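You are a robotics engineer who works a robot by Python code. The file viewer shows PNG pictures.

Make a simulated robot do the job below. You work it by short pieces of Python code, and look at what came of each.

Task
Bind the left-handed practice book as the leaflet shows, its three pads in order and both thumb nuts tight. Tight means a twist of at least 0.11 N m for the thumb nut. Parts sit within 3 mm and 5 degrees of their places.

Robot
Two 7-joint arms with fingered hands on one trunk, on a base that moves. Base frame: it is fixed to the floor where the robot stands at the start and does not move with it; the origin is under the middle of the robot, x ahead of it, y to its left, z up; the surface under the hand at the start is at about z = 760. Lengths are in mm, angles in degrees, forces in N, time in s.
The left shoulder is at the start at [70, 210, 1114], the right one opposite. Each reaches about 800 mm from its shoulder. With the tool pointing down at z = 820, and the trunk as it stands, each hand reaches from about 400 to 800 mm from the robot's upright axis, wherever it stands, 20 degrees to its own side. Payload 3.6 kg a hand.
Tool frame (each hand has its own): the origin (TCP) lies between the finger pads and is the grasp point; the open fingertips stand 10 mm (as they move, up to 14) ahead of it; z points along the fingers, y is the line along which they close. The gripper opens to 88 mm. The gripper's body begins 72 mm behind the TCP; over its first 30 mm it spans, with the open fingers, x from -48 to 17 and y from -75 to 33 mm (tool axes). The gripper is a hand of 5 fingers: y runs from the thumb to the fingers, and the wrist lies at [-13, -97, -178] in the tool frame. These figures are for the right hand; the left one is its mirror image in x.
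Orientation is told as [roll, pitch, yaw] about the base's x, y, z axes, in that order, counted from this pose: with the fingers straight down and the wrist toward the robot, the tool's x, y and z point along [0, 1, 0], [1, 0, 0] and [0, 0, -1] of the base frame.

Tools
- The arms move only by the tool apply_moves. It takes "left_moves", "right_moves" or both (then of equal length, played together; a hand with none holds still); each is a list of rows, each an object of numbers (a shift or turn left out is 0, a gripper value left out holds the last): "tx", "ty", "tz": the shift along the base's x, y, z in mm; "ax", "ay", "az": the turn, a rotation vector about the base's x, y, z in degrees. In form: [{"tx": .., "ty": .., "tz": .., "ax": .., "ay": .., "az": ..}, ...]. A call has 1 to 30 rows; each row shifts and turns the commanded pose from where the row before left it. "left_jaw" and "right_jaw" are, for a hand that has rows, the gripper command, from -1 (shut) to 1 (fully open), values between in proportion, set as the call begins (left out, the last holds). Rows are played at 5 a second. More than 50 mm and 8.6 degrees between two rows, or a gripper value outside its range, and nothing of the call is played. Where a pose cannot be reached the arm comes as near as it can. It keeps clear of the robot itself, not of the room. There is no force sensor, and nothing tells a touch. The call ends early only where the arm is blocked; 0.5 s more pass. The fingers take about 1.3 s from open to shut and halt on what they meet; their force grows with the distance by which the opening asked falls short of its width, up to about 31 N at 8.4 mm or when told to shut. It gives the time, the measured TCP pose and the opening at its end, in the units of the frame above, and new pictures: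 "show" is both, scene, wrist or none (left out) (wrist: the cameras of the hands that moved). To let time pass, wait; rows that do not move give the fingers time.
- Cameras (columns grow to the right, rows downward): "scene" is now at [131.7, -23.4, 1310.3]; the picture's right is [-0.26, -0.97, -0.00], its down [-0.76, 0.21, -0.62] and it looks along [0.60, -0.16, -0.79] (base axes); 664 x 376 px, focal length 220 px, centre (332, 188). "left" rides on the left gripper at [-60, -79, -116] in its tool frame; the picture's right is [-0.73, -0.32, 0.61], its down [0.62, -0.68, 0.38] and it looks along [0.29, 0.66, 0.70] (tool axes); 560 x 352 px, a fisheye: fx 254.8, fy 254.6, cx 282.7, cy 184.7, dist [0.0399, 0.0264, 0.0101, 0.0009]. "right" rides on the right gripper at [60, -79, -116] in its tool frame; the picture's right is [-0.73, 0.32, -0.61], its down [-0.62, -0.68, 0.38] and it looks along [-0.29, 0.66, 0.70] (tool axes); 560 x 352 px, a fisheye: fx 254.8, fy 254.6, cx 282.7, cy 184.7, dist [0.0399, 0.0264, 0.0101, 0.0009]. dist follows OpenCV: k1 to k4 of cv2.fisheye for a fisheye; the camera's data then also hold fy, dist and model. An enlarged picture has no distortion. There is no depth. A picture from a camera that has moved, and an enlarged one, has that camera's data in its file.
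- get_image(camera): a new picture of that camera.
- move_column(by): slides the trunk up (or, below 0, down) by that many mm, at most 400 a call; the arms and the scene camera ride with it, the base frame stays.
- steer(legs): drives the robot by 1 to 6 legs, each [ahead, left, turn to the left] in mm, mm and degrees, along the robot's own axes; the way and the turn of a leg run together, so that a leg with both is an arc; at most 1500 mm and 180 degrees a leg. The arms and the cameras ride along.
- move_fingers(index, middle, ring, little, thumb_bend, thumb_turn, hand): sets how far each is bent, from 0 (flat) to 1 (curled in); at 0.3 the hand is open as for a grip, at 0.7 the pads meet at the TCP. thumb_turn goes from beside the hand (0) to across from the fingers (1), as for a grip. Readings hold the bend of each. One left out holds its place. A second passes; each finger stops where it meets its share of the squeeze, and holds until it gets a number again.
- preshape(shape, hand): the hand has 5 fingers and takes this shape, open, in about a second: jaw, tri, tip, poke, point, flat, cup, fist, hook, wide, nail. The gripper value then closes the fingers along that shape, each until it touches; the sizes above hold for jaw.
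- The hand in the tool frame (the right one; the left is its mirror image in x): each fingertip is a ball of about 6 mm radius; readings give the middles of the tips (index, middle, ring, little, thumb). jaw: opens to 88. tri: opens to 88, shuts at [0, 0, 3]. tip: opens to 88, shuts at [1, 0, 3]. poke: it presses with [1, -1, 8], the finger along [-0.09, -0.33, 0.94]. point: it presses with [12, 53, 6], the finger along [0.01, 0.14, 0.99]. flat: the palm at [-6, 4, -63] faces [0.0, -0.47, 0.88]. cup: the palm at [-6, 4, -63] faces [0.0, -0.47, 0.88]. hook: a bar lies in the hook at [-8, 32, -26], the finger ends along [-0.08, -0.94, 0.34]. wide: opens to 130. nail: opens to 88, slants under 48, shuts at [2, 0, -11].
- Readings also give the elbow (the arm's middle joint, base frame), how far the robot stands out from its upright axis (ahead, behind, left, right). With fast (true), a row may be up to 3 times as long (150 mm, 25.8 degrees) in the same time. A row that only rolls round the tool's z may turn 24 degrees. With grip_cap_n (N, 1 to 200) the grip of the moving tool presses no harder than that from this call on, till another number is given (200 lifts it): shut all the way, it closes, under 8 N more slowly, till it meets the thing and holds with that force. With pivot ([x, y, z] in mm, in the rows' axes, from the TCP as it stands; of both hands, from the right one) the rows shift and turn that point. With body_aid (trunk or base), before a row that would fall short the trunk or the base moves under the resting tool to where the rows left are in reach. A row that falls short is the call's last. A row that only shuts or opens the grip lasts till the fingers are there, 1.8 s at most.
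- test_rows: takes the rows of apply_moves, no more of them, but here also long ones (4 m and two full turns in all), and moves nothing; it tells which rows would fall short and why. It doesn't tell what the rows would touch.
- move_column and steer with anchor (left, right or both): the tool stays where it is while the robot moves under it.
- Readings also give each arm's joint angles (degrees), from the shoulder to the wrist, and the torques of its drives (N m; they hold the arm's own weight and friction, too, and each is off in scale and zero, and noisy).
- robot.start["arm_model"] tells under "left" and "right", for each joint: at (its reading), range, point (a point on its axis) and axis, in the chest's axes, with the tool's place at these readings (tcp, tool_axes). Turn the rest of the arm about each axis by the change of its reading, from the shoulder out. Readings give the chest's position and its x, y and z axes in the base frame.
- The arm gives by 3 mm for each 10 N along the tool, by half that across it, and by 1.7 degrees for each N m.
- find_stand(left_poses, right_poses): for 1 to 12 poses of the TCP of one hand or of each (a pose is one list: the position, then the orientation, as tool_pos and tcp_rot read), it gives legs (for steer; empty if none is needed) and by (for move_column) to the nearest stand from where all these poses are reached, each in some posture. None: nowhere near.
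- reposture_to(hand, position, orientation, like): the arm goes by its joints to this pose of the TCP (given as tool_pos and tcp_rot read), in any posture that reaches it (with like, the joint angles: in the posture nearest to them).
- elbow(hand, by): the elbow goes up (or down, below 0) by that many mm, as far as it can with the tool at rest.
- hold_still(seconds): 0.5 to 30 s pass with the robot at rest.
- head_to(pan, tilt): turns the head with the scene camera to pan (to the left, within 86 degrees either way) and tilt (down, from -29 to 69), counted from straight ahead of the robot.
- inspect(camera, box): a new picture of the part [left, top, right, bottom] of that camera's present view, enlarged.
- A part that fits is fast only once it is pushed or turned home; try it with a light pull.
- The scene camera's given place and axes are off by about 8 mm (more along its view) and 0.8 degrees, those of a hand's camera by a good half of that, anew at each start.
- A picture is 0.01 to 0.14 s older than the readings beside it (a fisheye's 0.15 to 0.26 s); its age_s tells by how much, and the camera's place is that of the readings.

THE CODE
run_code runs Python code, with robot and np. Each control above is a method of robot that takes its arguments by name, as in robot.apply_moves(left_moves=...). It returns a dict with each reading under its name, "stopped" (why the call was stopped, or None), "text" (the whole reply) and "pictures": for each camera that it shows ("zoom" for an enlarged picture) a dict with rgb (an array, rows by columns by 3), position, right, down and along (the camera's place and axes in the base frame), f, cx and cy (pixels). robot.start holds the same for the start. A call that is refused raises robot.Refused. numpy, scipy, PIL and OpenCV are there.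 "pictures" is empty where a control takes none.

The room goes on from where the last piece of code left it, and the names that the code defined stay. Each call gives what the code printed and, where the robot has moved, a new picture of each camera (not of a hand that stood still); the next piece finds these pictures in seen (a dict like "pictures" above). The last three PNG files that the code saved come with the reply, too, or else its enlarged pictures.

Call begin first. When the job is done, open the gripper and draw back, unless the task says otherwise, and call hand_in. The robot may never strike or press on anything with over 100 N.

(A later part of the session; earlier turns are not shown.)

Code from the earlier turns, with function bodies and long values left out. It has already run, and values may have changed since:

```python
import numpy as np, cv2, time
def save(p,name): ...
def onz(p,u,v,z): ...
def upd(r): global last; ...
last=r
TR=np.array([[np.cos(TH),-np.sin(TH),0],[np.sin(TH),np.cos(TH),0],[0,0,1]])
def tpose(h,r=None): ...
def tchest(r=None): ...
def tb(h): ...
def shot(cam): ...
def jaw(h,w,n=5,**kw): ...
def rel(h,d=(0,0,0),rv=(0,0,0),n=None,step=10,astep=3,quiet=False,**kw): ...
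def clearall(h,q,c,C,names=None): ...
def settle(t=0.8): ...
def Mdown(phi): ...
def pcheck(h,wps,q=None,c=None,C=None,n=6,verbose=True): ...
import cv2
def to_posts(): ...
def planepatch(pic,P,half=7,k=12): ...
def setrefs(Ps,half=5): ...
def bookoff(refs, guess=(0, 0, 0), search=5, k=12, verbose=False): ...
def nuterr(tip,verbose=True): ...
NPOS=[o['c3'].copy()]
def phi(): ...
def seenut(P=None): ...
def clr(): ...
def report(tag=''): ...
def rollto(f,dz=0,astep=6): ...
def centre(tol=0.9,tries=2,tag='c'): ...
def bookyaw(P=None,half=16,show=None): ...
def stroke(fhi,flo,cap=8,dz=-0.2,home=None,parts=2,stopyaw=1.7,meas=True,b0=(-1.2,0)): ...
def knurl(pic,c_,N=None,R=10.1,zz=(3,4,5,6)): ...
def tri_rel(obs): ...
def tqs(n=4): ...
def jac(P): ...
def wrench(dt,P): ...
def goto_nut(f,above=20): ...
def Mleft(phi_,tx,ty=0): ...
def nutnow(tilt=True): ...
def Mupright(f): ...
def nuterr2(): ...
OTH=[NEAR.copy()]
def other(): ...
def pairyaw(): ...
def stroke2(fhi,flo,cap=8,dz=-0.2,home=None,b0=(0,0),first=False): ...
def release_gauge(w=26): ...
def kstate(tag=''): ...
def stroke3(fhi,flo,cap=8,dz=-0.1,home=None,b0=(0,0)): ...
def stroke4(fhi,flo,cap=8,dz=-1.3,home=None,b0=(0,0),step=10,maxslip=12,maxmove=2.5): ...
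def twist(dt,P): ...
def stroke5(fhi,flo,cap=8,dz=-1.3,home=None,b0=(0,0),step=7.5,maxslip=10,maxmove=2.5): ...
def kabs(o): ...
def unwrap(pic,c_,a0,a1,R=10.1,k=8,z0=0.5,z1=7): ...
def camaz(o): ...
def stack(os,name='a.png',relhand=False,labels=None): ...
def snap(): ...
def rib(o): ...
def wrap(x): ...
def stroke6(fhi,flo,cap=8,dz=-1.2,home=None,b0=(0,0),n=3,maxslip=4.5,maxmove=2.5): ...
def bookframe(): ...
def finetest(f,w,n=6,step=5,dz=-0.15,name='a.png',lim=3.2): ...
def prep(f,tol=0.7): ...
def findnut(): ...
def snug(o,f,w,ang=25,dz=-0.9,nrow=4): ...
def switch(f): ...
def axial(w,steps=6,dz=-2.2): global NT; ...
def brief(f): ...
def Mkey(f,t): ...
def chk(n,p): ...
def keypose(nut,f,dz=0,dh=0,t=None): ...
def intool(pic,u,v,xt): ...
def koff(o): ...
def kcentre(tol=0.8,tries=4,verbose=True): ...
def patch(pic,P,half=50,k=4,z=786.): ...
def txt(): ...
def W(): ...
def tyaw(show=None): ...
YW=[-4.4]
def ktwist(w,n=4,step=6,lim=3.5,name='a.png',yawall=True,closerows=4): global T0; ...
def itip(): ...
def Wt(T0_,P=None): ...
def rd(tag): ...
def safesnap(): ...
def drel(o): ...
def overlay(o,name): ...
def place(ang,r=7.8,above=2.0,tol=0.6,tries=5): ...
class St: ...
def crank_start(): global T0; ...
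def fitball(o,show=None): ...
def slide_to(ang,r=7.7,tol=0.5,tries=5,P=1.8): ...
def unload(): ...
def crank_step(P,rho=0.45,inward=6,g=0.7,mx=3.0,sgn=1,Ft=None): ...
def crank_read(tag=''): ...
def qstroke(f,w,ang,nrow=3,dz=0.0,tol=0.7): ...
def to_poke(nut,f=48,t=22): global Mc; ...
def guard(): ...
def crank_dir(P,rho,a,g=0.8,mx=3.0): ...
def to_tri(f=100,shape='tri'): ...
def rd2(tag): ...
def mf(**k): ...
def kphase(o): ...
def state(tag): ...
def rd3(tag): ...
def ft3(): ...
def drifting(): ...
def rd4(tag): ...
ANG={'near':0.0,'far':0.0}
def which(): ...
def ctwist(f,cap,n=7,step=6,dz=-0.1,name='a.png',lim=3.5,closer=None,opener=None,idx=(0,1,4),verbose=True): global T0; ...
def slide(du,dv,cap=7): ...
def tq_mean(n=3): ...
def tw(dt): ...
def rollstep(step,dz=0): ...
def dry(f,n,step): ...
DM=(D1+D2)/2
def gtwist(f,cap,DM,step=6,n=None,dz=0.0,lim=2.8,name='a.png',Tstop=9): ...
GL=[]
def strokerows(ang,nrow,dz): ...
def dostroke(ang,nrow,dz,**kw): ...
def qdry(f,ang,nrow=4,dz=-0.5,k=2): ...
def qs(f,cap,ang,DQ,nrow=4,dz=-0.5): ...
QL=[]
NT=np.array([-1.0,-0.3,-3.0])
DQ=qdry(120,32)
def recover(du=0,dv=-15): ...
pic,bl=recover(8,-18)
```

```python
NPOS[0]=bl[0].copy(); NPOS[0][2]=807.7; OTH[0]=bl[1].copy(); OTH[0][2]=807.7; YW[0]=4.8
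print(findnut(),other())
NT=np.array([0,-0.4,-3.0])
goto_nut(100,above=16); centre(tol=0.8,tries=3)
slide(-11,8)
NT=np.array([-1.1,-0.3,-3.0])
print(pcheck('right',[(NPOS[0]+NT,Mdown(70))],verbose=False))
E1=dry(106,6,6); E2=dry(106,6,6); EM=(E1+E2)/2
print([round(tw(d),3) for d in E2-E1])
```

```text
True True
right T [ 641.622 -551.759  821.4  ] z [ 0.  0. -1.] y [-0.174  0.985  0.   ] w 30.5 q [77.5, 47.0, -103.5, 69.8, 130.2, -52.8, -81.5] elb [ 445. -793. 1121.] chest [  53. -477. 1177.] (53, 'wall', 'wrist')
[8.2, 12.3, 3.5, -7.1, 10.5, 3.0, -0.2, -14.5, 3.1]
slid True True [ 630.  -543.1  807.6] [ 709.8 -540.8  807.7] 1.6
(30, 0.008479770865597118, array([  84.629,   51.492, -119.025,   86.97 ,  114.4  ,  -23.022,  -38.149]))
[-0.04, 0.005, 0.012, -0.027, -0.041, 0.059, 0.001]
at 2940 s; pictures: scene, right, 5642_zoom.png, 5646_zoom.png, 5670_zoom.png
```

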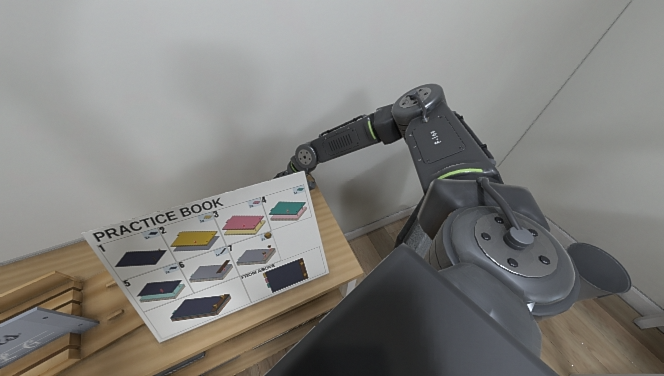

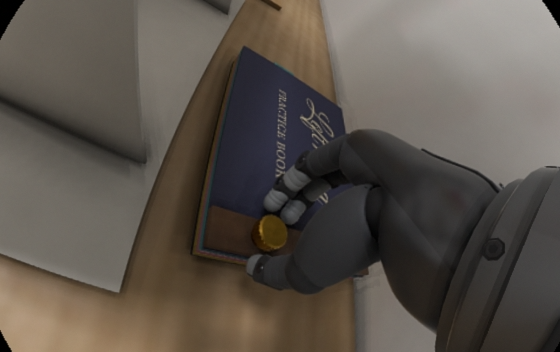

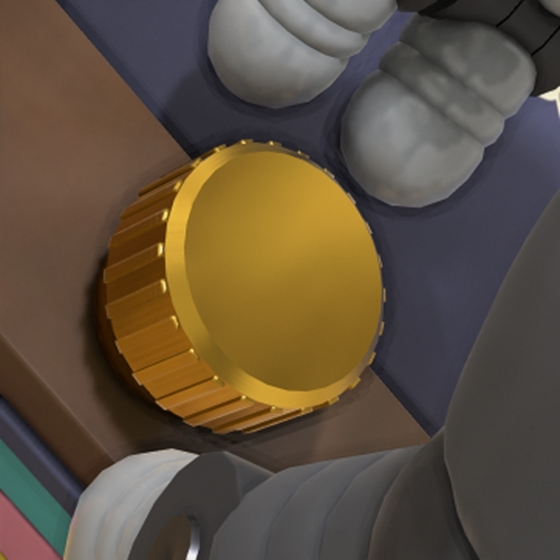

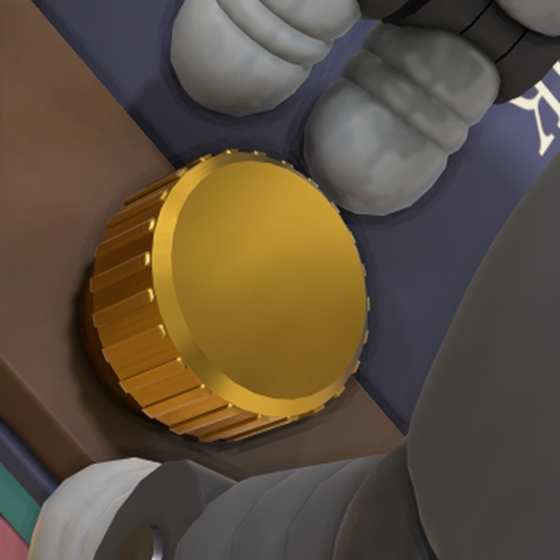

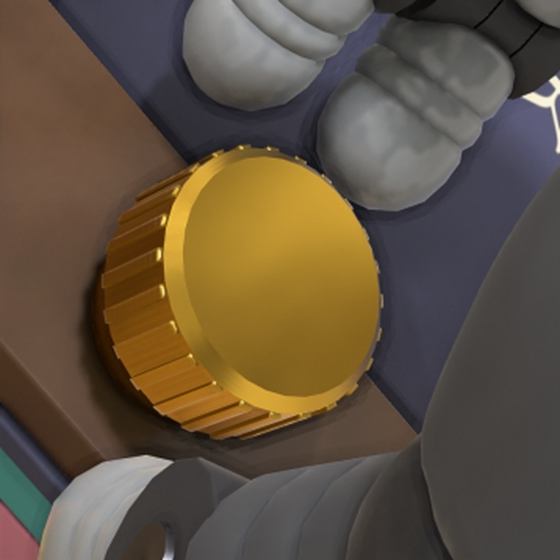

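```python
def gtwist(f,cap,DM,step=6,n=None,dz=-0.1,lim=2.3,name='a.png',Tstop=9,nq=1):
    n=len(DM)-1 if n is None else n
    if abs(phi()-f)>1: rollto(f,astep=7); settle(0.5)
    centre(tol=0.5,tries=5)
    o0=snap(); NPOS[0]=o0['c3'].copy(); other(); y0=pairyaw(); prev=rib(o0)[0]; tot=0; os_=[o0]
    upd(robot.apply_moves(right_moves=[{}]*7,right_jaw=5/44-1,grip_cap_n=7))
    upd(robot.apply_moves(right_moves=[{}]*2,right_jaw=5/44-1,grip_cap_n=cap))
    log=[]; up=0
    for i in range(n+1):
        if i>0: rollstep(step,dz+up)
        Tq=tq_mean(nq); dt=Tq-DM[i]; ft=ft3()
        o=safesnap()
        if o is None: print('unseen',ft.ravel().tolist()); break
        NPOS[0]=o['c3'].copy(); T=tw(dt)
        os_.append(o); p,M=tpose('right'); nt=M.T@(o['c3']-p)
        rb,sg=rib(o); d=(prev-rb+4)%15-4
        if sg>1.5: prev=rb; tot+=d
        F=M.T@wrench(dt,NPOS[0])[0][:3]
        print('phi %.1f gain %.1f T %.3f nt %s F %s dq %s'%(o['f'],tot,T,nt.round(1),F.round(1),dt[4:].round(2)),ft[:,:2].ravel().tolist())
        log.append((tot,T,F[2]))
        up=-0.7 if F[2]<-0.8 or nt[2]>-2.2 else 0
        if ft[:2,1].min()<9.0 or ft[2,1]>-9.5 or abs(nt[0]-NT[0])>lim or nt[2]>-1.4: print('drifting'); break
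        if -T>Tstop: break
    upd(robot.apply_moves(right_moves=[{}]*4,right_jaw=28/44-1,grip_cap_n=200))
    To=tq_mean(2)
    if not findnut(): print('LOST'); stack(os_,name); return False
    o=snap(); os_.append(o); OTH[0]=OTH[0]+o['c3']-o0['c3']; other(); y1=pairyaw(); YW[0]=y1
    d=(prev-rib(o)[0]+7.5)%15-7.5; tot+=d+(y1-y0); ANG[which()]+=tot
    print('==',which(),'cap',cap,'gain %.1f total %.1f'%(tot,ANG[which()]),'closed-open %.3f'%tw(Tq-To),'open T %.3f'%tw(To-DM[i]),'k %.1f'%((rib(o)[0]-y1)%15),'mv',(o['c3']-o0['c3']).round(1),'yaw',y1)
    GL.append((which(),ANG[which()],log))
    stack(os_,name); return True
if gtwist(106,18,EM): gtwist(106,18,EM,name='b.png')
```

```text
phi 105.9 gain 0.0 T -0.003 nt [-1.   0.1 -4.2] F [-1.8  2.1 -0.6] dq [ 0.32  0.33 -0.02] [8.1, 10.8, -8.7, 14.0, 0.4, -12.6]
phi 100.1 gain 0.1 T 0.014 nt [-2.   1.6 -3.1] F [-2.4  0.9 -1.3] dq [ 0.19  0.42 -0.05] [7.1, 11.8, -8.7, 14.0, -0.1, -11.7]
phi 94.3 gain -0.2 T -0.098 nt [-3.1  1.3 -2.9] F [-2.   1.4 -0.5] dq [0.04 0.58 0.02] [7.2, 11.5, -7.1, 14.8, -1.9, -11.4]
phi 88.4 gain -0.0 T -0.112 nt [-4.   1.1 -3.7] F [-1.4  0.7 -0.4] dq [-0.03  0.46  0.04] [7.8, 10.3, -6.8, 14.4, -3.2, -12.2]
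drifting
== near cap 18 gain 0.0 total 81.1 closed-open -0.097 open T -0.014 k 8.9 mv [ 1.3  1.  -0.8] yaw 2.0
phi 105.7 gain -0.1 T 0.009 nt [-3.2 -0.4 -3.6] F [-1.2  0.4 -1.1] dq [ 0.03  0.23 -0.04] [7.9, 8.9, -6.5, 11.2, -1.0, -13.0]
drifting
== near cap 18 gain -0.4 total 80.7 closed-open 0.002 open T 0.006 k 9.2 mv [-1.1 -0.2  0.4] yaw 2.0
at 2965 s; pictures: scene, right, a.png, b.png
```

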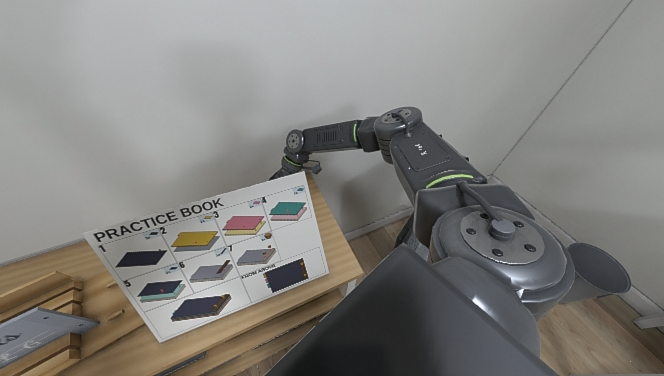

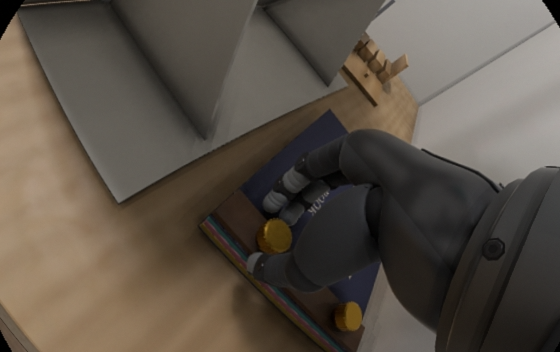

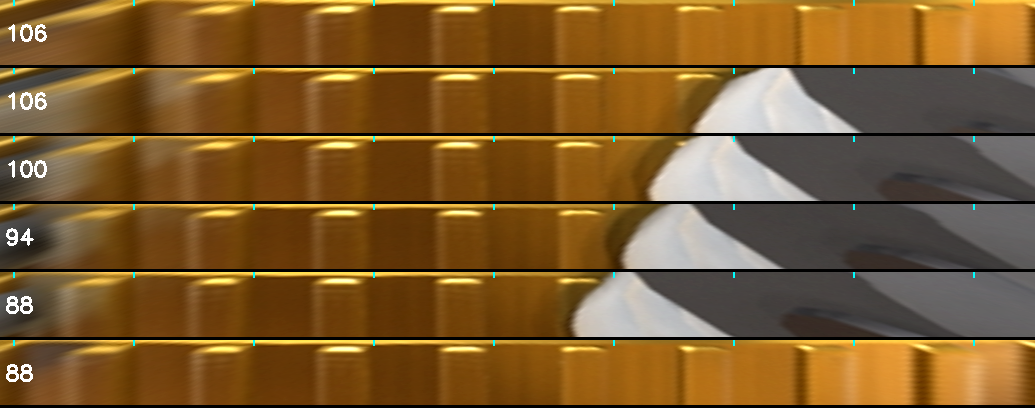

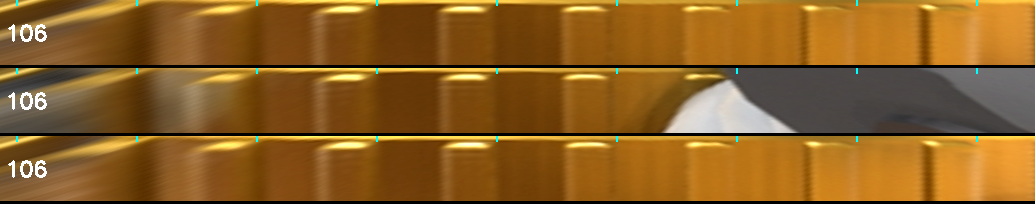

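```python
NT=np.array([-0.4,-0.3,-3.0])
for k in range(3):
    if not gtwist(106,18,EM,lim=3.0,name='abc'[k]+'.png'): break
```

```text
phi 105.9 gain -0.0 T 0.008 nt [-1.  -0.3 -3.9] F [-1.   1.2 -1.3] dq [ 0.29  0.17 -0.01] [7.4, 10.7, -8.4, 12.2, -0.9, -12.4]
phi 100.2 gain 0.4 T -0.021 nt [-0.7 -0.4 -4.4] F [-2.   0.5 -0.5] dq [ 0.07  0.47 -0.04] [7.4, 10.7, -7.5, 12.7, -1.3, -13.2]
phi 94.2 gain 0.1 T -0.084 nt [-1.7  0.  -4.7] F [-0.3  2.1  0.2] dq [0.15 0.26 0.06] [8.7, 9.1, -7.9, 11.9, -1.3, -13.7]
phi 88.3 gain 0.2 T -0.119 nt [-1.8 -0.3 -4.4] F [-1.8  1.9 -0.3] dq [0.07 0.64 0.04] [8.7, 9.1, -7.9, 11.9, -2.7, -13.4]
phi 82.4 gain 0.3 T -0.015 nt [-1.1 -0.5 -4.2] F [-1.3 -0.1  0.8] dq [-0.06  0.24 -0.02] [8.1, 10.8, -6.6, 12.2, -2.7, -13.4]
phi 76.3 gain 0.6 T -0.129 nt [-1.2  0.  -4.1] F [-1.  -0.9 -0.8] dq [-0.1   0.25  0.05] [8.2, 10.0, -5.7, 12.8, -2.1, -11.7]
phi 70.6 gain 1.2 T -0.189 nt [-1.1 -0.2 -4.8] F [0.7 2.8 0.1] dq [0.18 0.38 0.16] [8.2, 10.0, -8.7, 11.2, -3.3, -10.8]
== near cap 18 gain 0.2 total 80.9 closed-open -0.224 open T 0.037 k 8.8 mv [-0.2  0.8 -0.2] yaw 2.2
phi 105.5 gain 0.2 T -0.056 nt [-1.1  0.2 -3.3] F [ 1.5  0.8 -0.1] dq [ 0.11 -0.24  0.09] [8.9, 11.6, -8.5, 11.1, -0.4, -12.6]
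phi 99.8 gain 0.3 T -0.071 nt [-1.2 -0.1 -3.1] F [ 1.3  0.9 -0.6] dq [ 0.16 -0.12  0.09] [8.5, 10.0, -7.9, 13.0, -0.4, -12.6]
phi 93.9 gain 0.3 T -0.104 nt [-1.4  0.2 -2.1] F [-1.4  0.4 -0.2] dq [-0.08  0.41  0.02] [8.5, 10.0, -7.9, 13.0, 0.6, -11.5]
phi 87.8 gain 0.1 T -0.084 nt [-1.1  0.4 -3.8] F [-1.7  1.  -0.5] dq [-0.03  0.55  0.01] [6.6, 11.1, -7.9, 13.0, -1.6, -13.4]
phi 82.2 gain 1.1 T -0.108 nt [-1.5 -0.  -4. ] F [-2.1  0.4  0.9] dq [-0.04  0.41  0.04] [6.6, 11.1, -7.9, 13.0, -2.0, -12.2]
phi 76.1 gain 0.4 T -0.180 nt [-1.3  0.1 -3.6] F [-1.4 -0.4  1.6] dq [-0.22  0.23  0.06] [6.6, 11.1, -7.9, 13.0, -2.9, -12.1]
phi 70.2 gain 0.8 T -0.171 nt [-1.  1. -5.] F [ 0.6 -1.2  1.2] dq [-0.   -0.26  0.12] [8.4, 11.2, -7.3, 13.6, -2.9, -12.1]
== near cap 18 gain -0.2 total 80.8 closed-open -0.162 open T -0.011 k 8.9 mv [0.8 0.2 0.3] yaw 2.0
phi 105.9 gain 0.1 T 0.012 nt [-0.8 -0.  -3.6] F [ 0.3  1.3 -0.9] dq [ 0.27 -0.    0.01] [7.1, 11.0, -7.6, 13.3, -0.6, -13.4]
phi 100.0 gain 0.5 T -0.102 nt [-1.7 -0.9 -3.3] F [-0.5  2.9  0.4] dq [0.32 0.32 0.07] [7.0, 11.1, -7.6, 13.3, -2.1, -13.2]
phi 94.3 gain 0.6 T -0.098 nt [-2.5  0.2 -2.9] F [-1.9  0.8  2.1] dq [-0.21  0.49 -0.01] [8.2, 10.9, -7.6, 13.3, -1.1, -11.3]
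phi 88.4 gain 0.5 T -0.062 nt [-1.5  0.4 -4. ] F [ 0.6 -0.5  1. ] dq [-0.12 -0.04  0.04] [7.7, 11.7, -5.5, 12.6, -1.1, -11.3]
phi 82.3 gain 0.7 T -0.131 nt [-1.8  1.  -2.9] F [ 0.1 -1.4  0.5] dq [-0.18 -0.02  0.07] [8.0, 11.4, -6.7, 13.4, -2.1, -12.0]
phi 76.3 gain 1.4 T -0.165 nt [-1.6  1.  -3. ] F [-0.9 -0.9  0.4] dq [-0.16  0.13  0.07] [7.0, 11.1, -6.2, 13.1, -2.6, -12.0]
phi 70.3 gain 1.7 T -0.219 nt [-1.5  1.3 -3.7] F [-1.2 -0.8 -0.6] dq [-0.08  0.26  0.11] [7.4, 10.1, -7.0, 13.1, -2.6, -12.0]
== near cap 18 gain 1.0 total 81.8 closed-open -0.227 open T 0.005 k 7.4 mv [0.2 0.3 0.1] yaw 2.4
at 3012 s; pictures: scene, right, a.png, b.png, c.png
```

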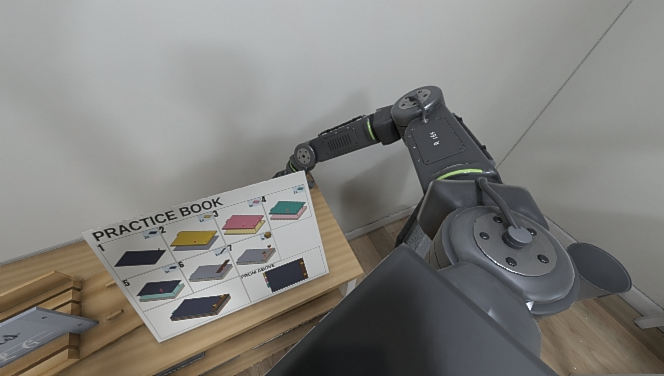

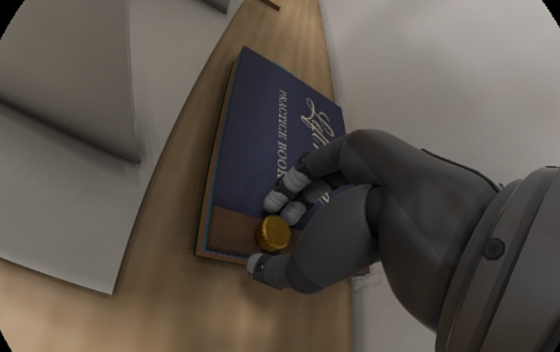

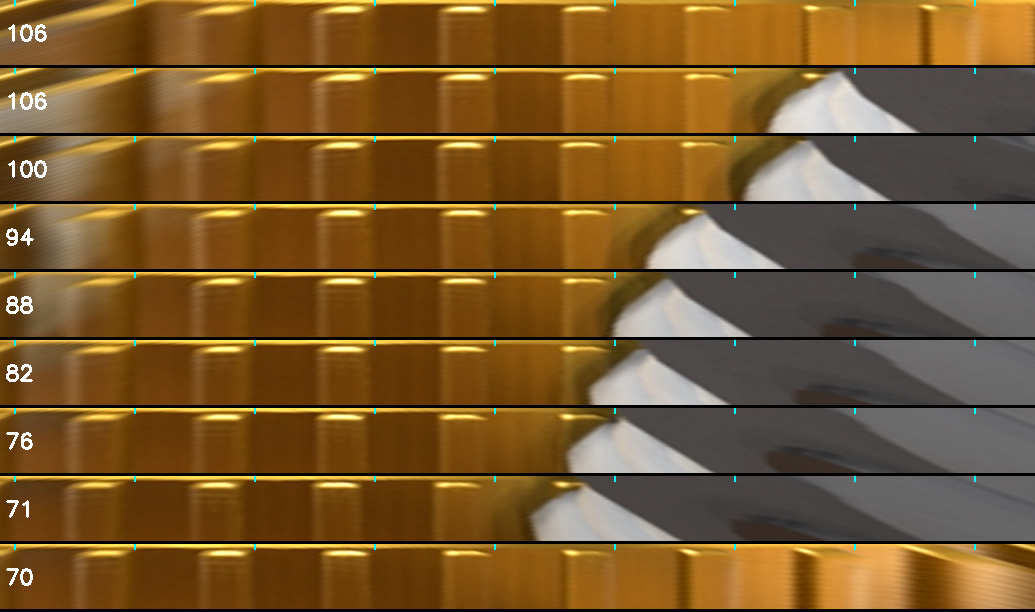

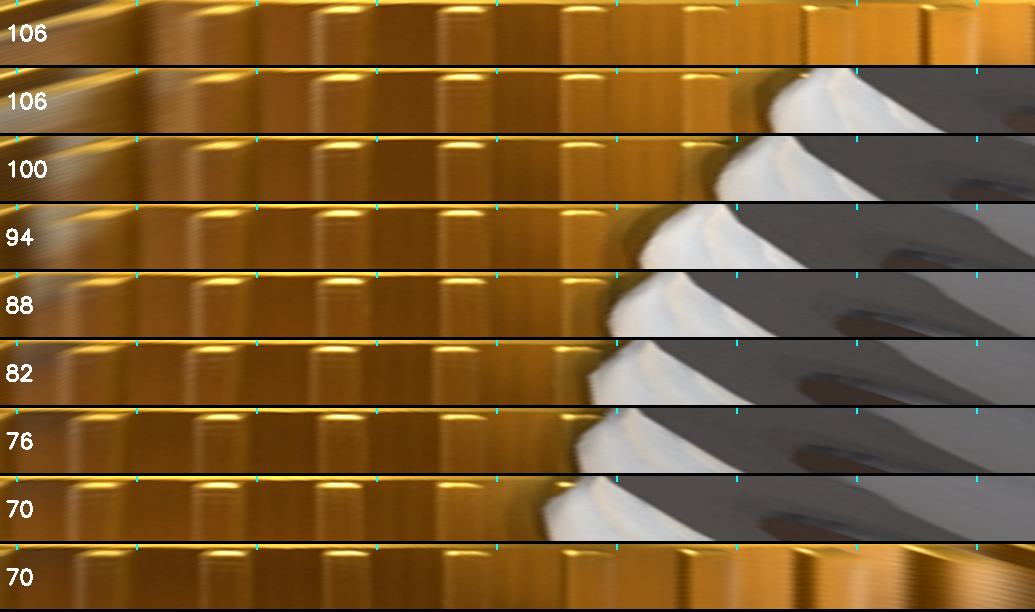

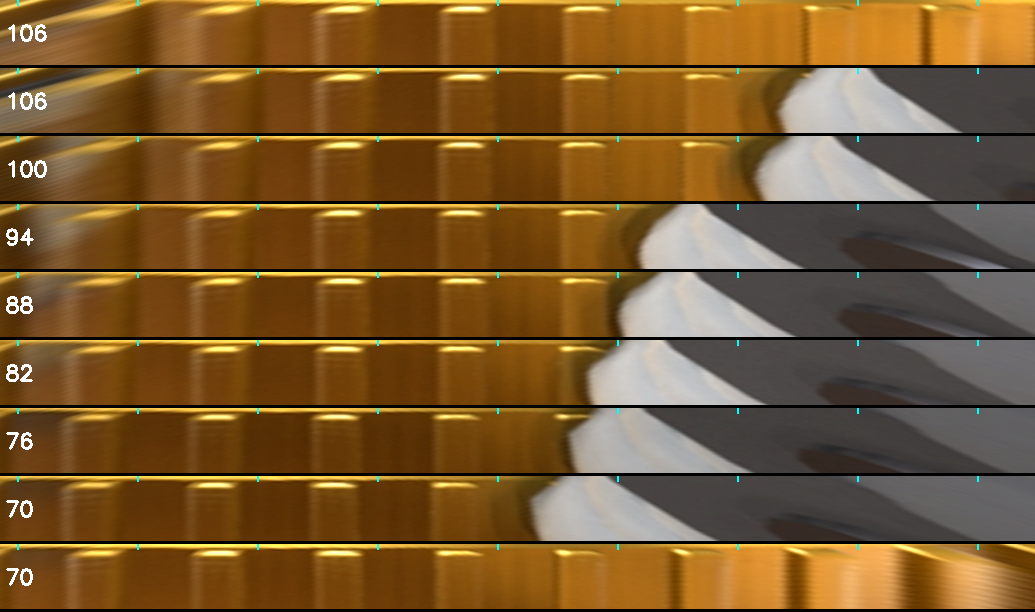

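```python
rollto(100,astep=7); settle(0.5)
NT=np.array([0,-0.4,-3.0]); centre(tol=0.8,tries=3)
o=snap(); other(); KNEAR=(rib(o)[0]-pairyaw())%15; print('k near',KNEAR)
slide(-14,2)
o=snap(); print('k near',(rib(o)[0]-pairyaw())%15)
for f in (100,94,88,80,70,60,50,40):
    r_=pcheck('right',[(NPOS[0]+[0,0,26],Mdown(90)),(OTH[0]+[0,0,26],Mdown(80)),(OTH[0]+NT,Mdown(f))],verbose=False); cl=clearall('right',r_[2],*tchest()); print(f,r_[0],round(r_[1],1),r_[2].round(0),cl['leaf'],cl['wall'])
```

```text
k near 7.47529004239421
[7.3, 11.4, 3.6, -6.5, 11.5, 4.2, 0.3, -13.9, 2.2]
slid True True [ 622.5 -539.1  808.3] [ 702.3 -539.8  808.3] -0.5
k near 7.348561878203857
100 -10 0.0 [ 73.  29. -97.  34. 135. -67. -95.] (47, 'fore') (-10, 'wrist')
94 0 0.0 [ 73.  33. -98.  42. 134. -60. -88.] (58, 'fore') (0, 'wrist')
88 9 0.0 [  74.   36. -100.   48.  133.  -54.  -80.] (64, 'fore') (9, 'hand')
80 12 0.0 [  75.   40. -102.   55.  131.  -46.  -70.] (68, 'fore') (12, 'hand')
70 12 0.0 [  77.   42. -107.   63.  127.  -36.  -56.] (66, 'fore') (17, 'hand')
60 12 0.0 [  82.   43. -115.   69.  122.  -26.  -39.] (60, 'fore') (17, 'fing')
50 12 0.0 [  90.   41. -130.   74.  115.  -16.  -16.] (48, 'fore') (17, 'fing')
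40 12 0.1 [  95.   39. -138.   78.   84.  -12.   29.] (36, 'fore') (19, 'fing')
at 3022 s; pictures: scene, right, 5923_zoom.png, 5924_zoom.png, 5925_zoom.png
```

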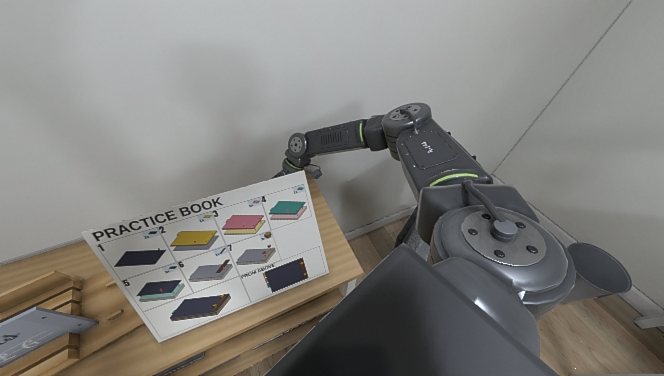

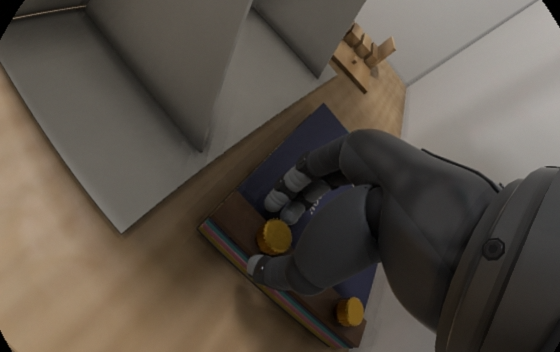

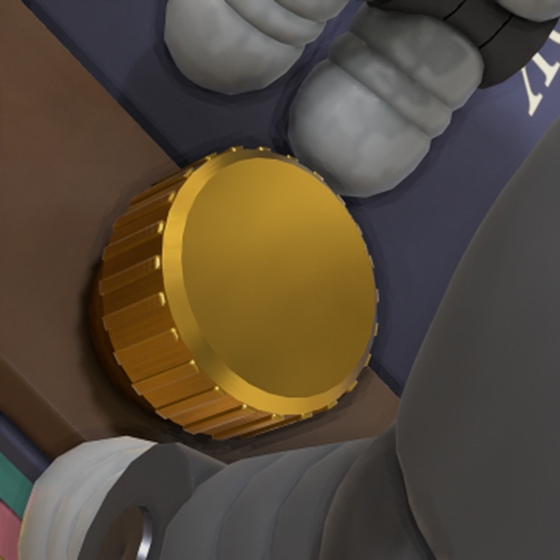

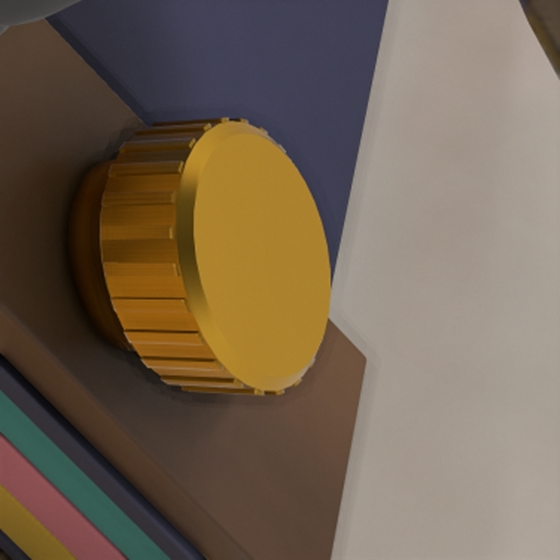

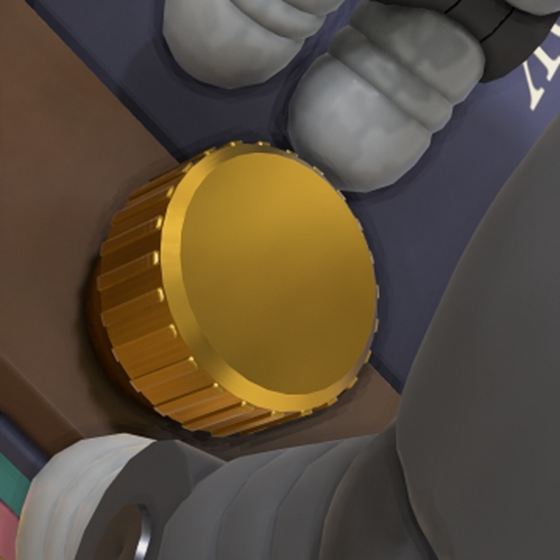

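```python
centre(tol=0.8,tries=3)
slide(-11,-3,cap=9)
o=snap(); print('k near',(rib(o)[0]-pairyaw())%15)
NT=np.array([-0.4,-0.3,-3.0])
for f in (88,84,80,60,48):
    r_=pcheck('right',[(NPOS[0]+[0,0,26],Mdown(90)),(OTH[0]+[0,0,26],Mdown(80)),(OTH[0]+NT,Mdown(f))],verbose=False); cl=clearall('right',r_[2],*tchest()); print(f,r_[0],round(r_[1],1),r_[2].round(0),cl['leaf'],cl['wall'])
```

```text
[6.6, 10.9, 3.2, -7.2, 14.5, 3.0, 0.2, -12.8, 2.0]
slid True True [ 615.  -540.   808.3] [ 694.7 -543.6  808.3] -2.6
k near 7.553033776619651
88 17 0.0 [  74.   39. -100.   52.  132.  -52.  -79.] (69, 'fore') (17, 'hand')
84 18 0.0 [  74.   40. -101.   56.  131.  -48.  -74.] (71, 'fore') (18, 'hand')
80 20 0.0 [  75.   42. -102.   59.  130.  -44.  -69.] (70, 'fore') (20, 'hand')
60 20 0.0 [  83.   45. -116.   72.  120.  -25.  -36.] (60, 'fore') (25, 'fing')
48 20 0.0 [  94.   41. -136.   78.  111.  -12.   -7.] (45, 'fore') (25, 'fing')
at 3029 s; pictures: scene, right, 5937_zoom.png, 5938_zoom.png, 5939_zoom.png
```

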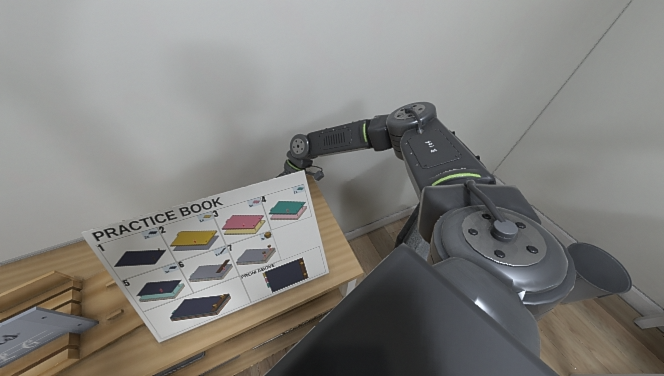

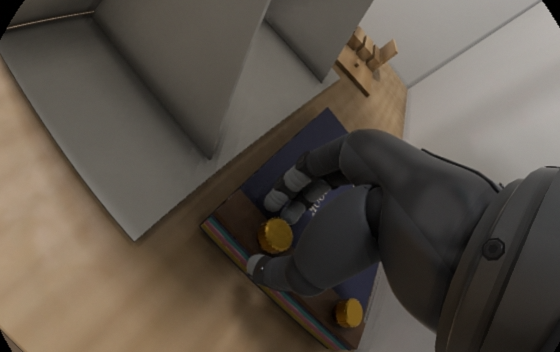

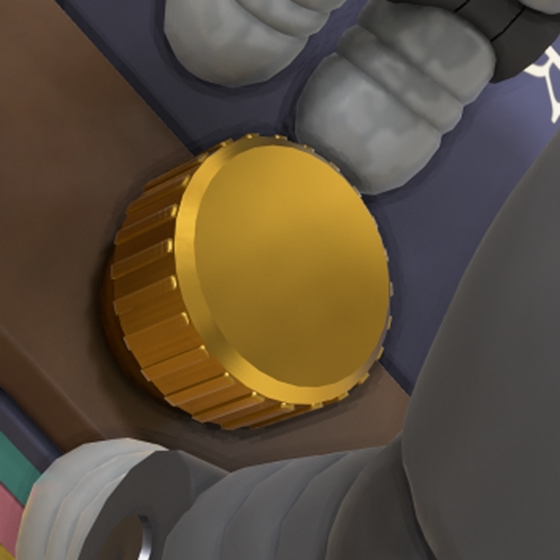

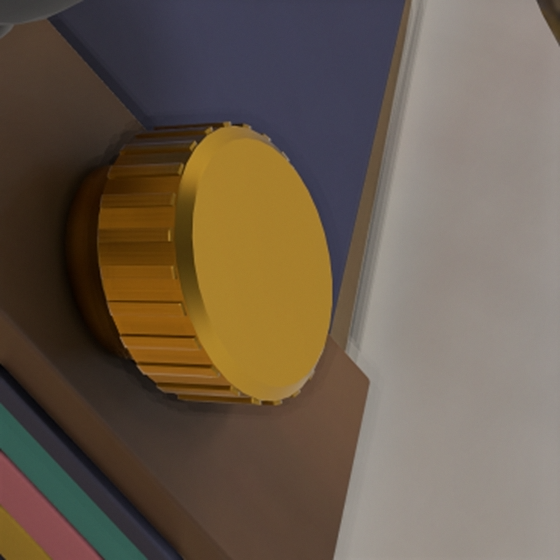

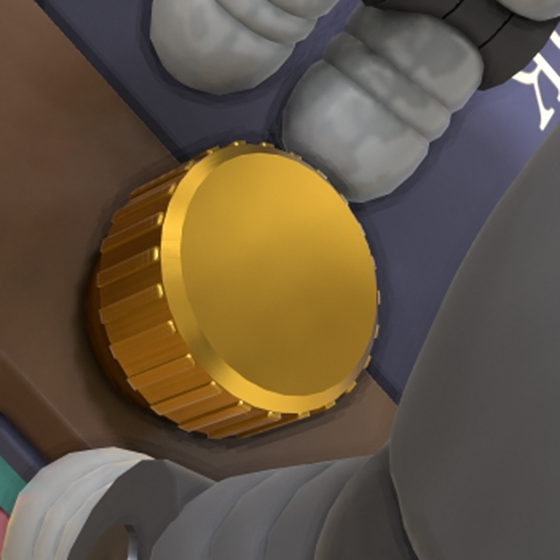

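```python
switch(84)
print(NPOS,OTH,which()); tb('right')
upd(robot.elbow(hand='right',by=-35)); tb('right')
for f in (86,68,50):
    r_=pcheck('right',[(NPOS[0]+NT,Mdown(f))],verbose=False); cl=clearall('right',r_[2],*tchest()); print(f,r_[0],round(r_[1],1),r_[2].round(0),cl['leaf'],cl['wall'])
```

```text
right width 33.0 [[7.0, 22.7, 3.1], [-6.8, 22.2, 3.7], [-21.1, -6.6, -47.0], [-29.2, -7.3, -53.0], [-0.5, -23.0, 2.0]]
right T [ 694.137 -541.895  835.8  ] z [-0.002  0.002 -1.   ] y [0.082 0.997 0.002] w 33.0 q [76.3, 42.3, -98.7, 59.5, 127.6, -50.5, -70.6] elb [ 456. -770. 1115.] chest [  52. -476. 1180.] (19, 'wall', 'hand')
right T [ 694.46  -543.363  820.6  ] z [ 0.002  0.002 -1.   ] y [0.111 0.994 0.002] w 33.0 q [77.1, 42.2, -102.3, 59.8, 130.2, -47.5, -70.8] elb [ 455. -771. 1116.] chest [  53. -478. 1175.] (19, 'wall', 'hand')
right width 26.3 [[7.8, 19.2, 2.8], [-6.7, 18.2, 4.0], [-21.1, -6.6, -47.0], [-30.9, -6.3, -52.0], [0.0, -22.2, 3.7]]
[array([ 694.029, -543.263,  808.215])] [array([ 615.378, -539.69 ,  807.757])] far
right T [ 696.135 -542.402  804.9  ] z [ 0.002  0.002 -1.   ] y [0.111 0.994 0.002] w 24.5 q [74.5, 40.6, -100.8, 57.0, 130.2, -47.1, -72.6] elb [ 454. -760. 1103.] chest [  53. -478. 1175.] (19, 'wall', 'hand')
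right T [ 696.348 -542.471  805.1  ] z [ 0.002  0.002 -1.   ] y [0.111 0.994 0.002] w 24.5 q [65.1, 40.5, -81.4, 56.6, 113.9, -53.3, -67.8] elb [ 446. -765. 1078.] chest [  52. -477. 1178.] (19, 'wall', 'hand')
86 18 0.0 [ 65.  39. -81.  54. 115. -56. -72.] (68, 'fore') (18, 'hand')
68 21 0.0 [ 66.  45. -86.  67. 106. -41. -45.] (66, 'fore') (27, 'hand')
50 22 0.0 [ 69.  48. -93.  76.  84. -31.  -6.] (50, 'fore') (28, 'fing')
at 3046 s; pictures: scene, right, 5965_zoom.png, 5969_zoom.png, 5973_zoom.png
```

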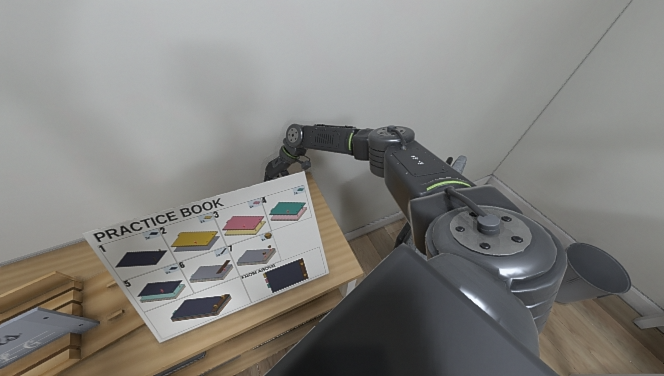

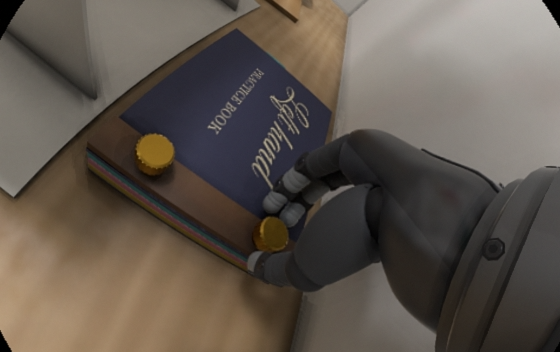

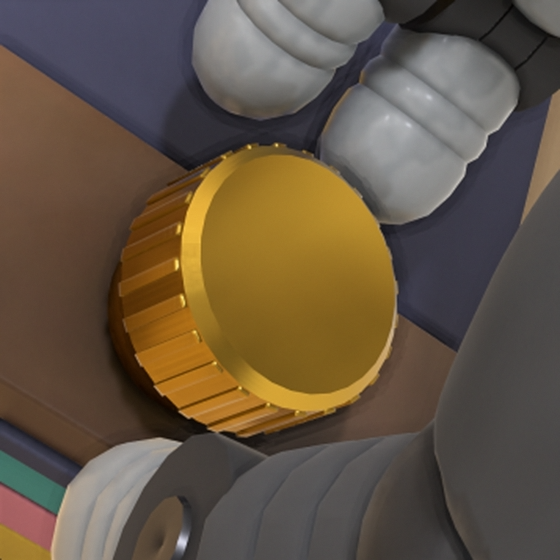

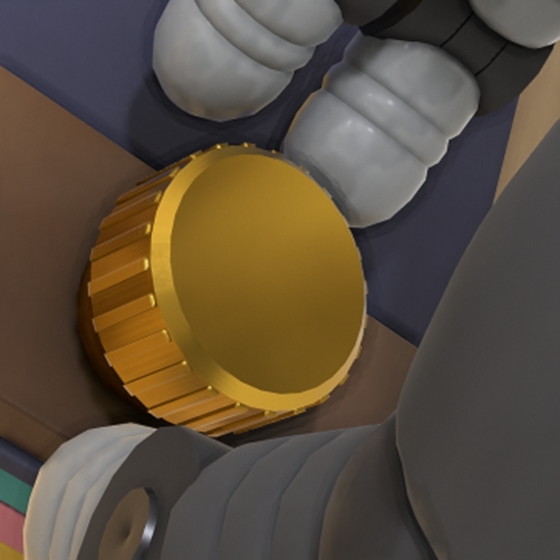

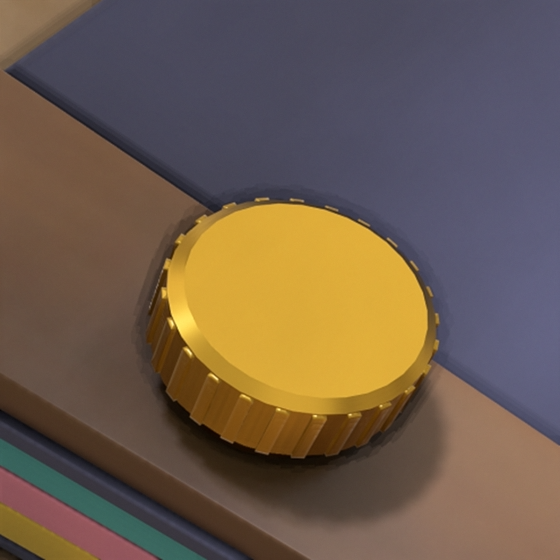

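```python
jaw('right',30,n=3,grip_cap_n=200)
F1=dry(85,6,6); tb('right'); F2=dry(85,6,6); FM=(F1+F2)/2
print([round(tw(d),3) for d in F2-F1])
gtwist(85,18,FM,lim=2.8)
```

```text
right width 27.7 [[7.4, 20.1, 2.4], [-6.7, 21.3, 3.9], [-21.1, -6.6, -47.0], [-30.9, -6.3, -52.0], [0.2, -21.6, 2.7]]
right T [ 693.958 -540.708  806.2  ] z [-0.002 -0.    -1.   ] y [ 0.655  0.756 -0.002] w 27.7 q [69.3, 48.4, -93.4, 77.3, 82.1, -31.8, -2.9] elb [ 437. -801. 1097.] chest [  52. -478. 1178.] (27, 'wall', 'fing')
[0.009, 0.001, 0.022, 0.015, 0.048, -0.009, -0.014]
phi 85.1 gain -0.1 T -0.036 nt [-0.5  0.7 -3.6] F [ 1.5  2.1 -1.8] dq [ 0.47 -0.1   0.1 ] [7.3, 12.4, -8.1, 12.3, -1.3, -11.6]
phi 79.0 gain 0.7 T -0.065 nt [-0.1  1.  -4.2] F [-0.8  1.   0.1] dq [0.01 0.27 0.03] [7.3, 12.4, -8.1, 12.3, -1.9, -12.2]
phi 73.2 gain 0.5 T -0.110 nt [ 0.6  1.2 -3.1] F [1.6 0.8 1. ] dq [ 0.13 -0.13  0.12] [7.3, 12.1, -7.1, 12.2, -2.9, -12.0]
phi 67.4 gain 0.6 T -0.009 nt [-0.5  0.9 -4.2] F [-0.2  0.7  0.9] dq [0.12 0.   0.03] [8.4, 12.5, -7.6, 11.8, 0.2, -12.0]
phi 61.4 gain 4.4 T -0.055 nt [-0.9  0.6 -3.1] F [-3.2  0.8  0.5] dq [-0.28  0.34 -0.03] [6.8, 12.1, -7.6, 11.8, -1.4, -11.7]
phi 55.2 gain 9.8 T -0.158 nt [-0.6  0.8 -3.1] F [-2.7  1.4  0.5] dq [-0.29  0.4   0.04] [6.8, 12.1, -7.6, 11.8, -1.4, -11.7]
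phi 49.1 gain 16.5 T -0.148 nt [-0.   1.2 -4.7] F [-3.3  0.6  0.3] dq [-0.37  0.12  0.02] [6.8, 12.1, -7.6, 11.8, -1.4, -11.7]
== far cap 18 gain 16.0 total 16.0 closed-open -0.158 open T 0.009 k 9.7 mv [0.8 2.1 0.2] yaw -2.1
at 3089 s; pictures: scene, right, a.png
```

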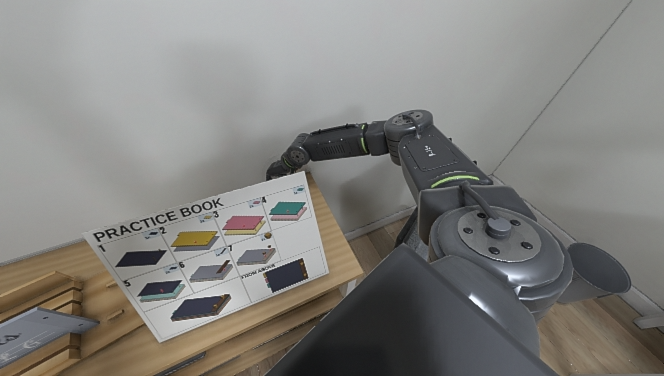

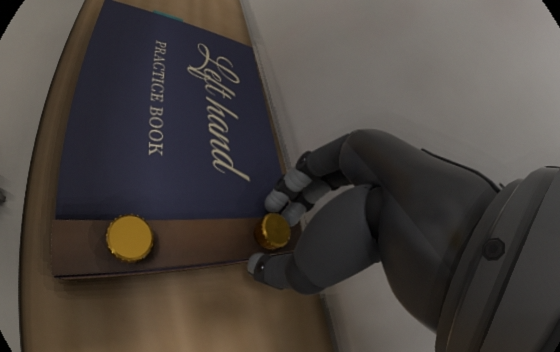

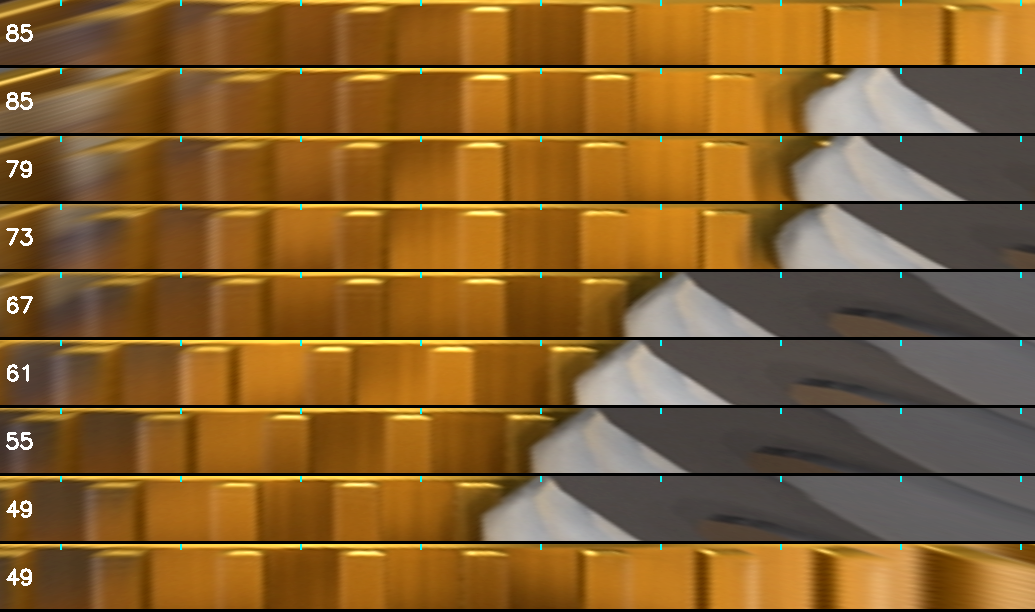

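```python
for k in range(3):
    if not gtwist(85,18,FM,lim=2.8,name='abc'[k]+'.png'): break
    if NPOS[0][0]<686 or NPOS[0][0]>699: print('book moved'); break
```

```text
phi 85.2 gain -0.2 T -0.018 nt [-0.   0.  -3.5] F [ 2.4 -0.1 -0.7] dq [ 0.15 -0.4   0.08] [7.6, 12.3, -6.2, 10.6, -0.1, -12.5]
phi 79.2 gain 0.8 T -0.063 nt [-0.1  0.1 -3.4] F [0.8 0.7 0.7] dq [ 0.07 -0.08  0.07] [7.5, 10.7, -5.4, 11.9, -0.7, -13.2]
phi 73.4 gain 0.8 T -0.149 nt [-0.3  0.7 -4.2] F [-1.5  1.3  0.8] dq [-0.1   0.42  0.07] [7.5, 10.7, -8.8, 12.5, -2.0, -11.5]
phi 67.4 gain 1.6 T -0.109 nt [ 0.3  0.7 -5.1] F [-0.1  1.2  0.4] dq [0.04 0.19 0.08] [7.5, 10.7, -7.8, 10.8, -2.0, -11.5]
phi 61.3 gain 6.6 T -0.154 nt [ 0.9  0.3 -3.3] F [ 1.5  0.8 -1. ] dq [0.21 0.09 0.16] [8.0, 12.1, -7.8, 10.8, -2.0, -11.5]
phi 55.2 gain 16.1 T -0.151 nt [ 1.   0.6 -3.4] F [0.9 3.1 1.5] dq [0.17 0.36 0.15] [8.0, 12.1, -7.7, 9.2, -0.6, -11.4]
phi 49.6 gain 21.5 T -0.134 nt [ 1.3 -0.2 -3.8] F [0.  5.5 3. ] dq [0.08 0.61 0.14] [8.0, 12.1, -7.7, 9.2, -0.6, -11.4]
== far cap 18 gain 21.2 total 37.3 closed-open -0.149 open T 0.012 k 3.5 mv [-0.8  0.2 -0.3] yaw -2.1
phi 84.8 gain 0.0 T -0.034 nt [-1.1  0.9 -3.2] F [-0.   2.3 -1. ] dq [0.36 0.19 0.05] [8.0, 11.7, -6.5, 11.4, -0.2, -12.4]
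phi 78.8 gain 1.2 T -0.080 nt [-1.1  1.  -3.7] F [ 0.3  1.9 -0.2] dq [0.28 0.17 0.09] [6.8, 12.6, -6.3, 13.0, -1.8, -11.7]
phi 73.1 gain 0.8 T -0.128 nt [-1.8  0.5 -3.8] F [1.5 1.6 0.3] dq [ 0.21 -0.03  0.14] [8.3, 12.7, -6.3, 13.0, -2.6, -11.8]
phi 66.9 gain 0.8 T -0.114 nt [-1.8  0.8 -4.2] F [-1.5  0.6 -0.4] dq [0.01 0.32 0.07] [7.7, 11.2, -8.9, 13.3, 1.2, -11.3]
phi 61.0 gain 3.3 T -0.108 nt [-3.   1.9 -4. ] F [-2.9  0.3 -0. ] dq [-0.27  0.38  0.01] [6.8, 10.2, -9.1, 13.0, 0.0, -10.8]
phi 54.9 gain 4.7 T -0.130 nt [-2.8  0.9 -3.9] F [-2.7  2.4  0.5] dq [-0.2   0.53  0.04] [5.6, 11.1, -9.1, 13.0, -1.0, -11.9]
phi 48.8 gain 6.3 T -0.172 nt [-2.7  1.7 -3.8] F [-2.1  0.9  2.3] dq [-0.21 -0.13  0.06] [5.6, 11.1, -9.1, 13.0, -2.8, -12.0]
== far cap 18 gain 5.5 total 42.8 closed-open -0.178 open T 0.006 k 12.9 mv [2.4 0.2 0.5] yaw -1.7
phi 85.0 gain 0.0 T -0.012 nt [ 0.7  0.9 -2.2] F [ 0.3 -1.7 -0.8] dq [-0.15 -0.16  0.01] [7.9, 11.7, -7.2, 11.5, 0.2, -11.2]
phi 78.9 gain 0.0 T -0.014 nt [ 0.8  0.3 -3.8] F [1.6 0.2 1.9] dq [ 0.04 -0.34  0.05] [7.9, 11.7, -8.0, 9.5, -0.4, -11.4]
phi 73.1 gain 0.4 T -0.030 nt [-0.2 -0.5 -3.4] F [ 1.1 -0.   1.2] dq [ 0.1  -0.21  0.06] [7.8, 11.8, -7.7, 11.2, -1.9, -13.3]
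phi 67.2 gain 0.3 T -0.086 nt [-0.1  0.5 -4.3] F [ 1.3 -0.   0.4] dq [ 0.13 -0.2   0.1 ] [8.1, 10.8, -8.4, 10.4, -2.9, -12.2]
phi 61.2 gain 1.4 T -0.143 nt [ 1.2  0.2 -4. ] F [2.9 0.6 2. ] dq [ 0.25 -0.33  0.17] [7.8, 11.9, -7.0, 9.6, -1.6, -12.1]
phi 55.2 gain 7.8 T -0.162 nt [ 2.2 -1.1 -4.1] F [2.3 0.8 2.5] dq [ 0.24 -0.26  0.17] [6.0, 12.3, -8.4, 8.7, -1.6, -12.1]
drifting
== far cap 18 gain 7.2 total 50.0 closed-open -0.149 open T -0.017 k 5.5 mv [-2.  -0.7  0.3] yaw -2.1
at 3135 s; pictures: scene, right, a.png, b.png, c.png
```

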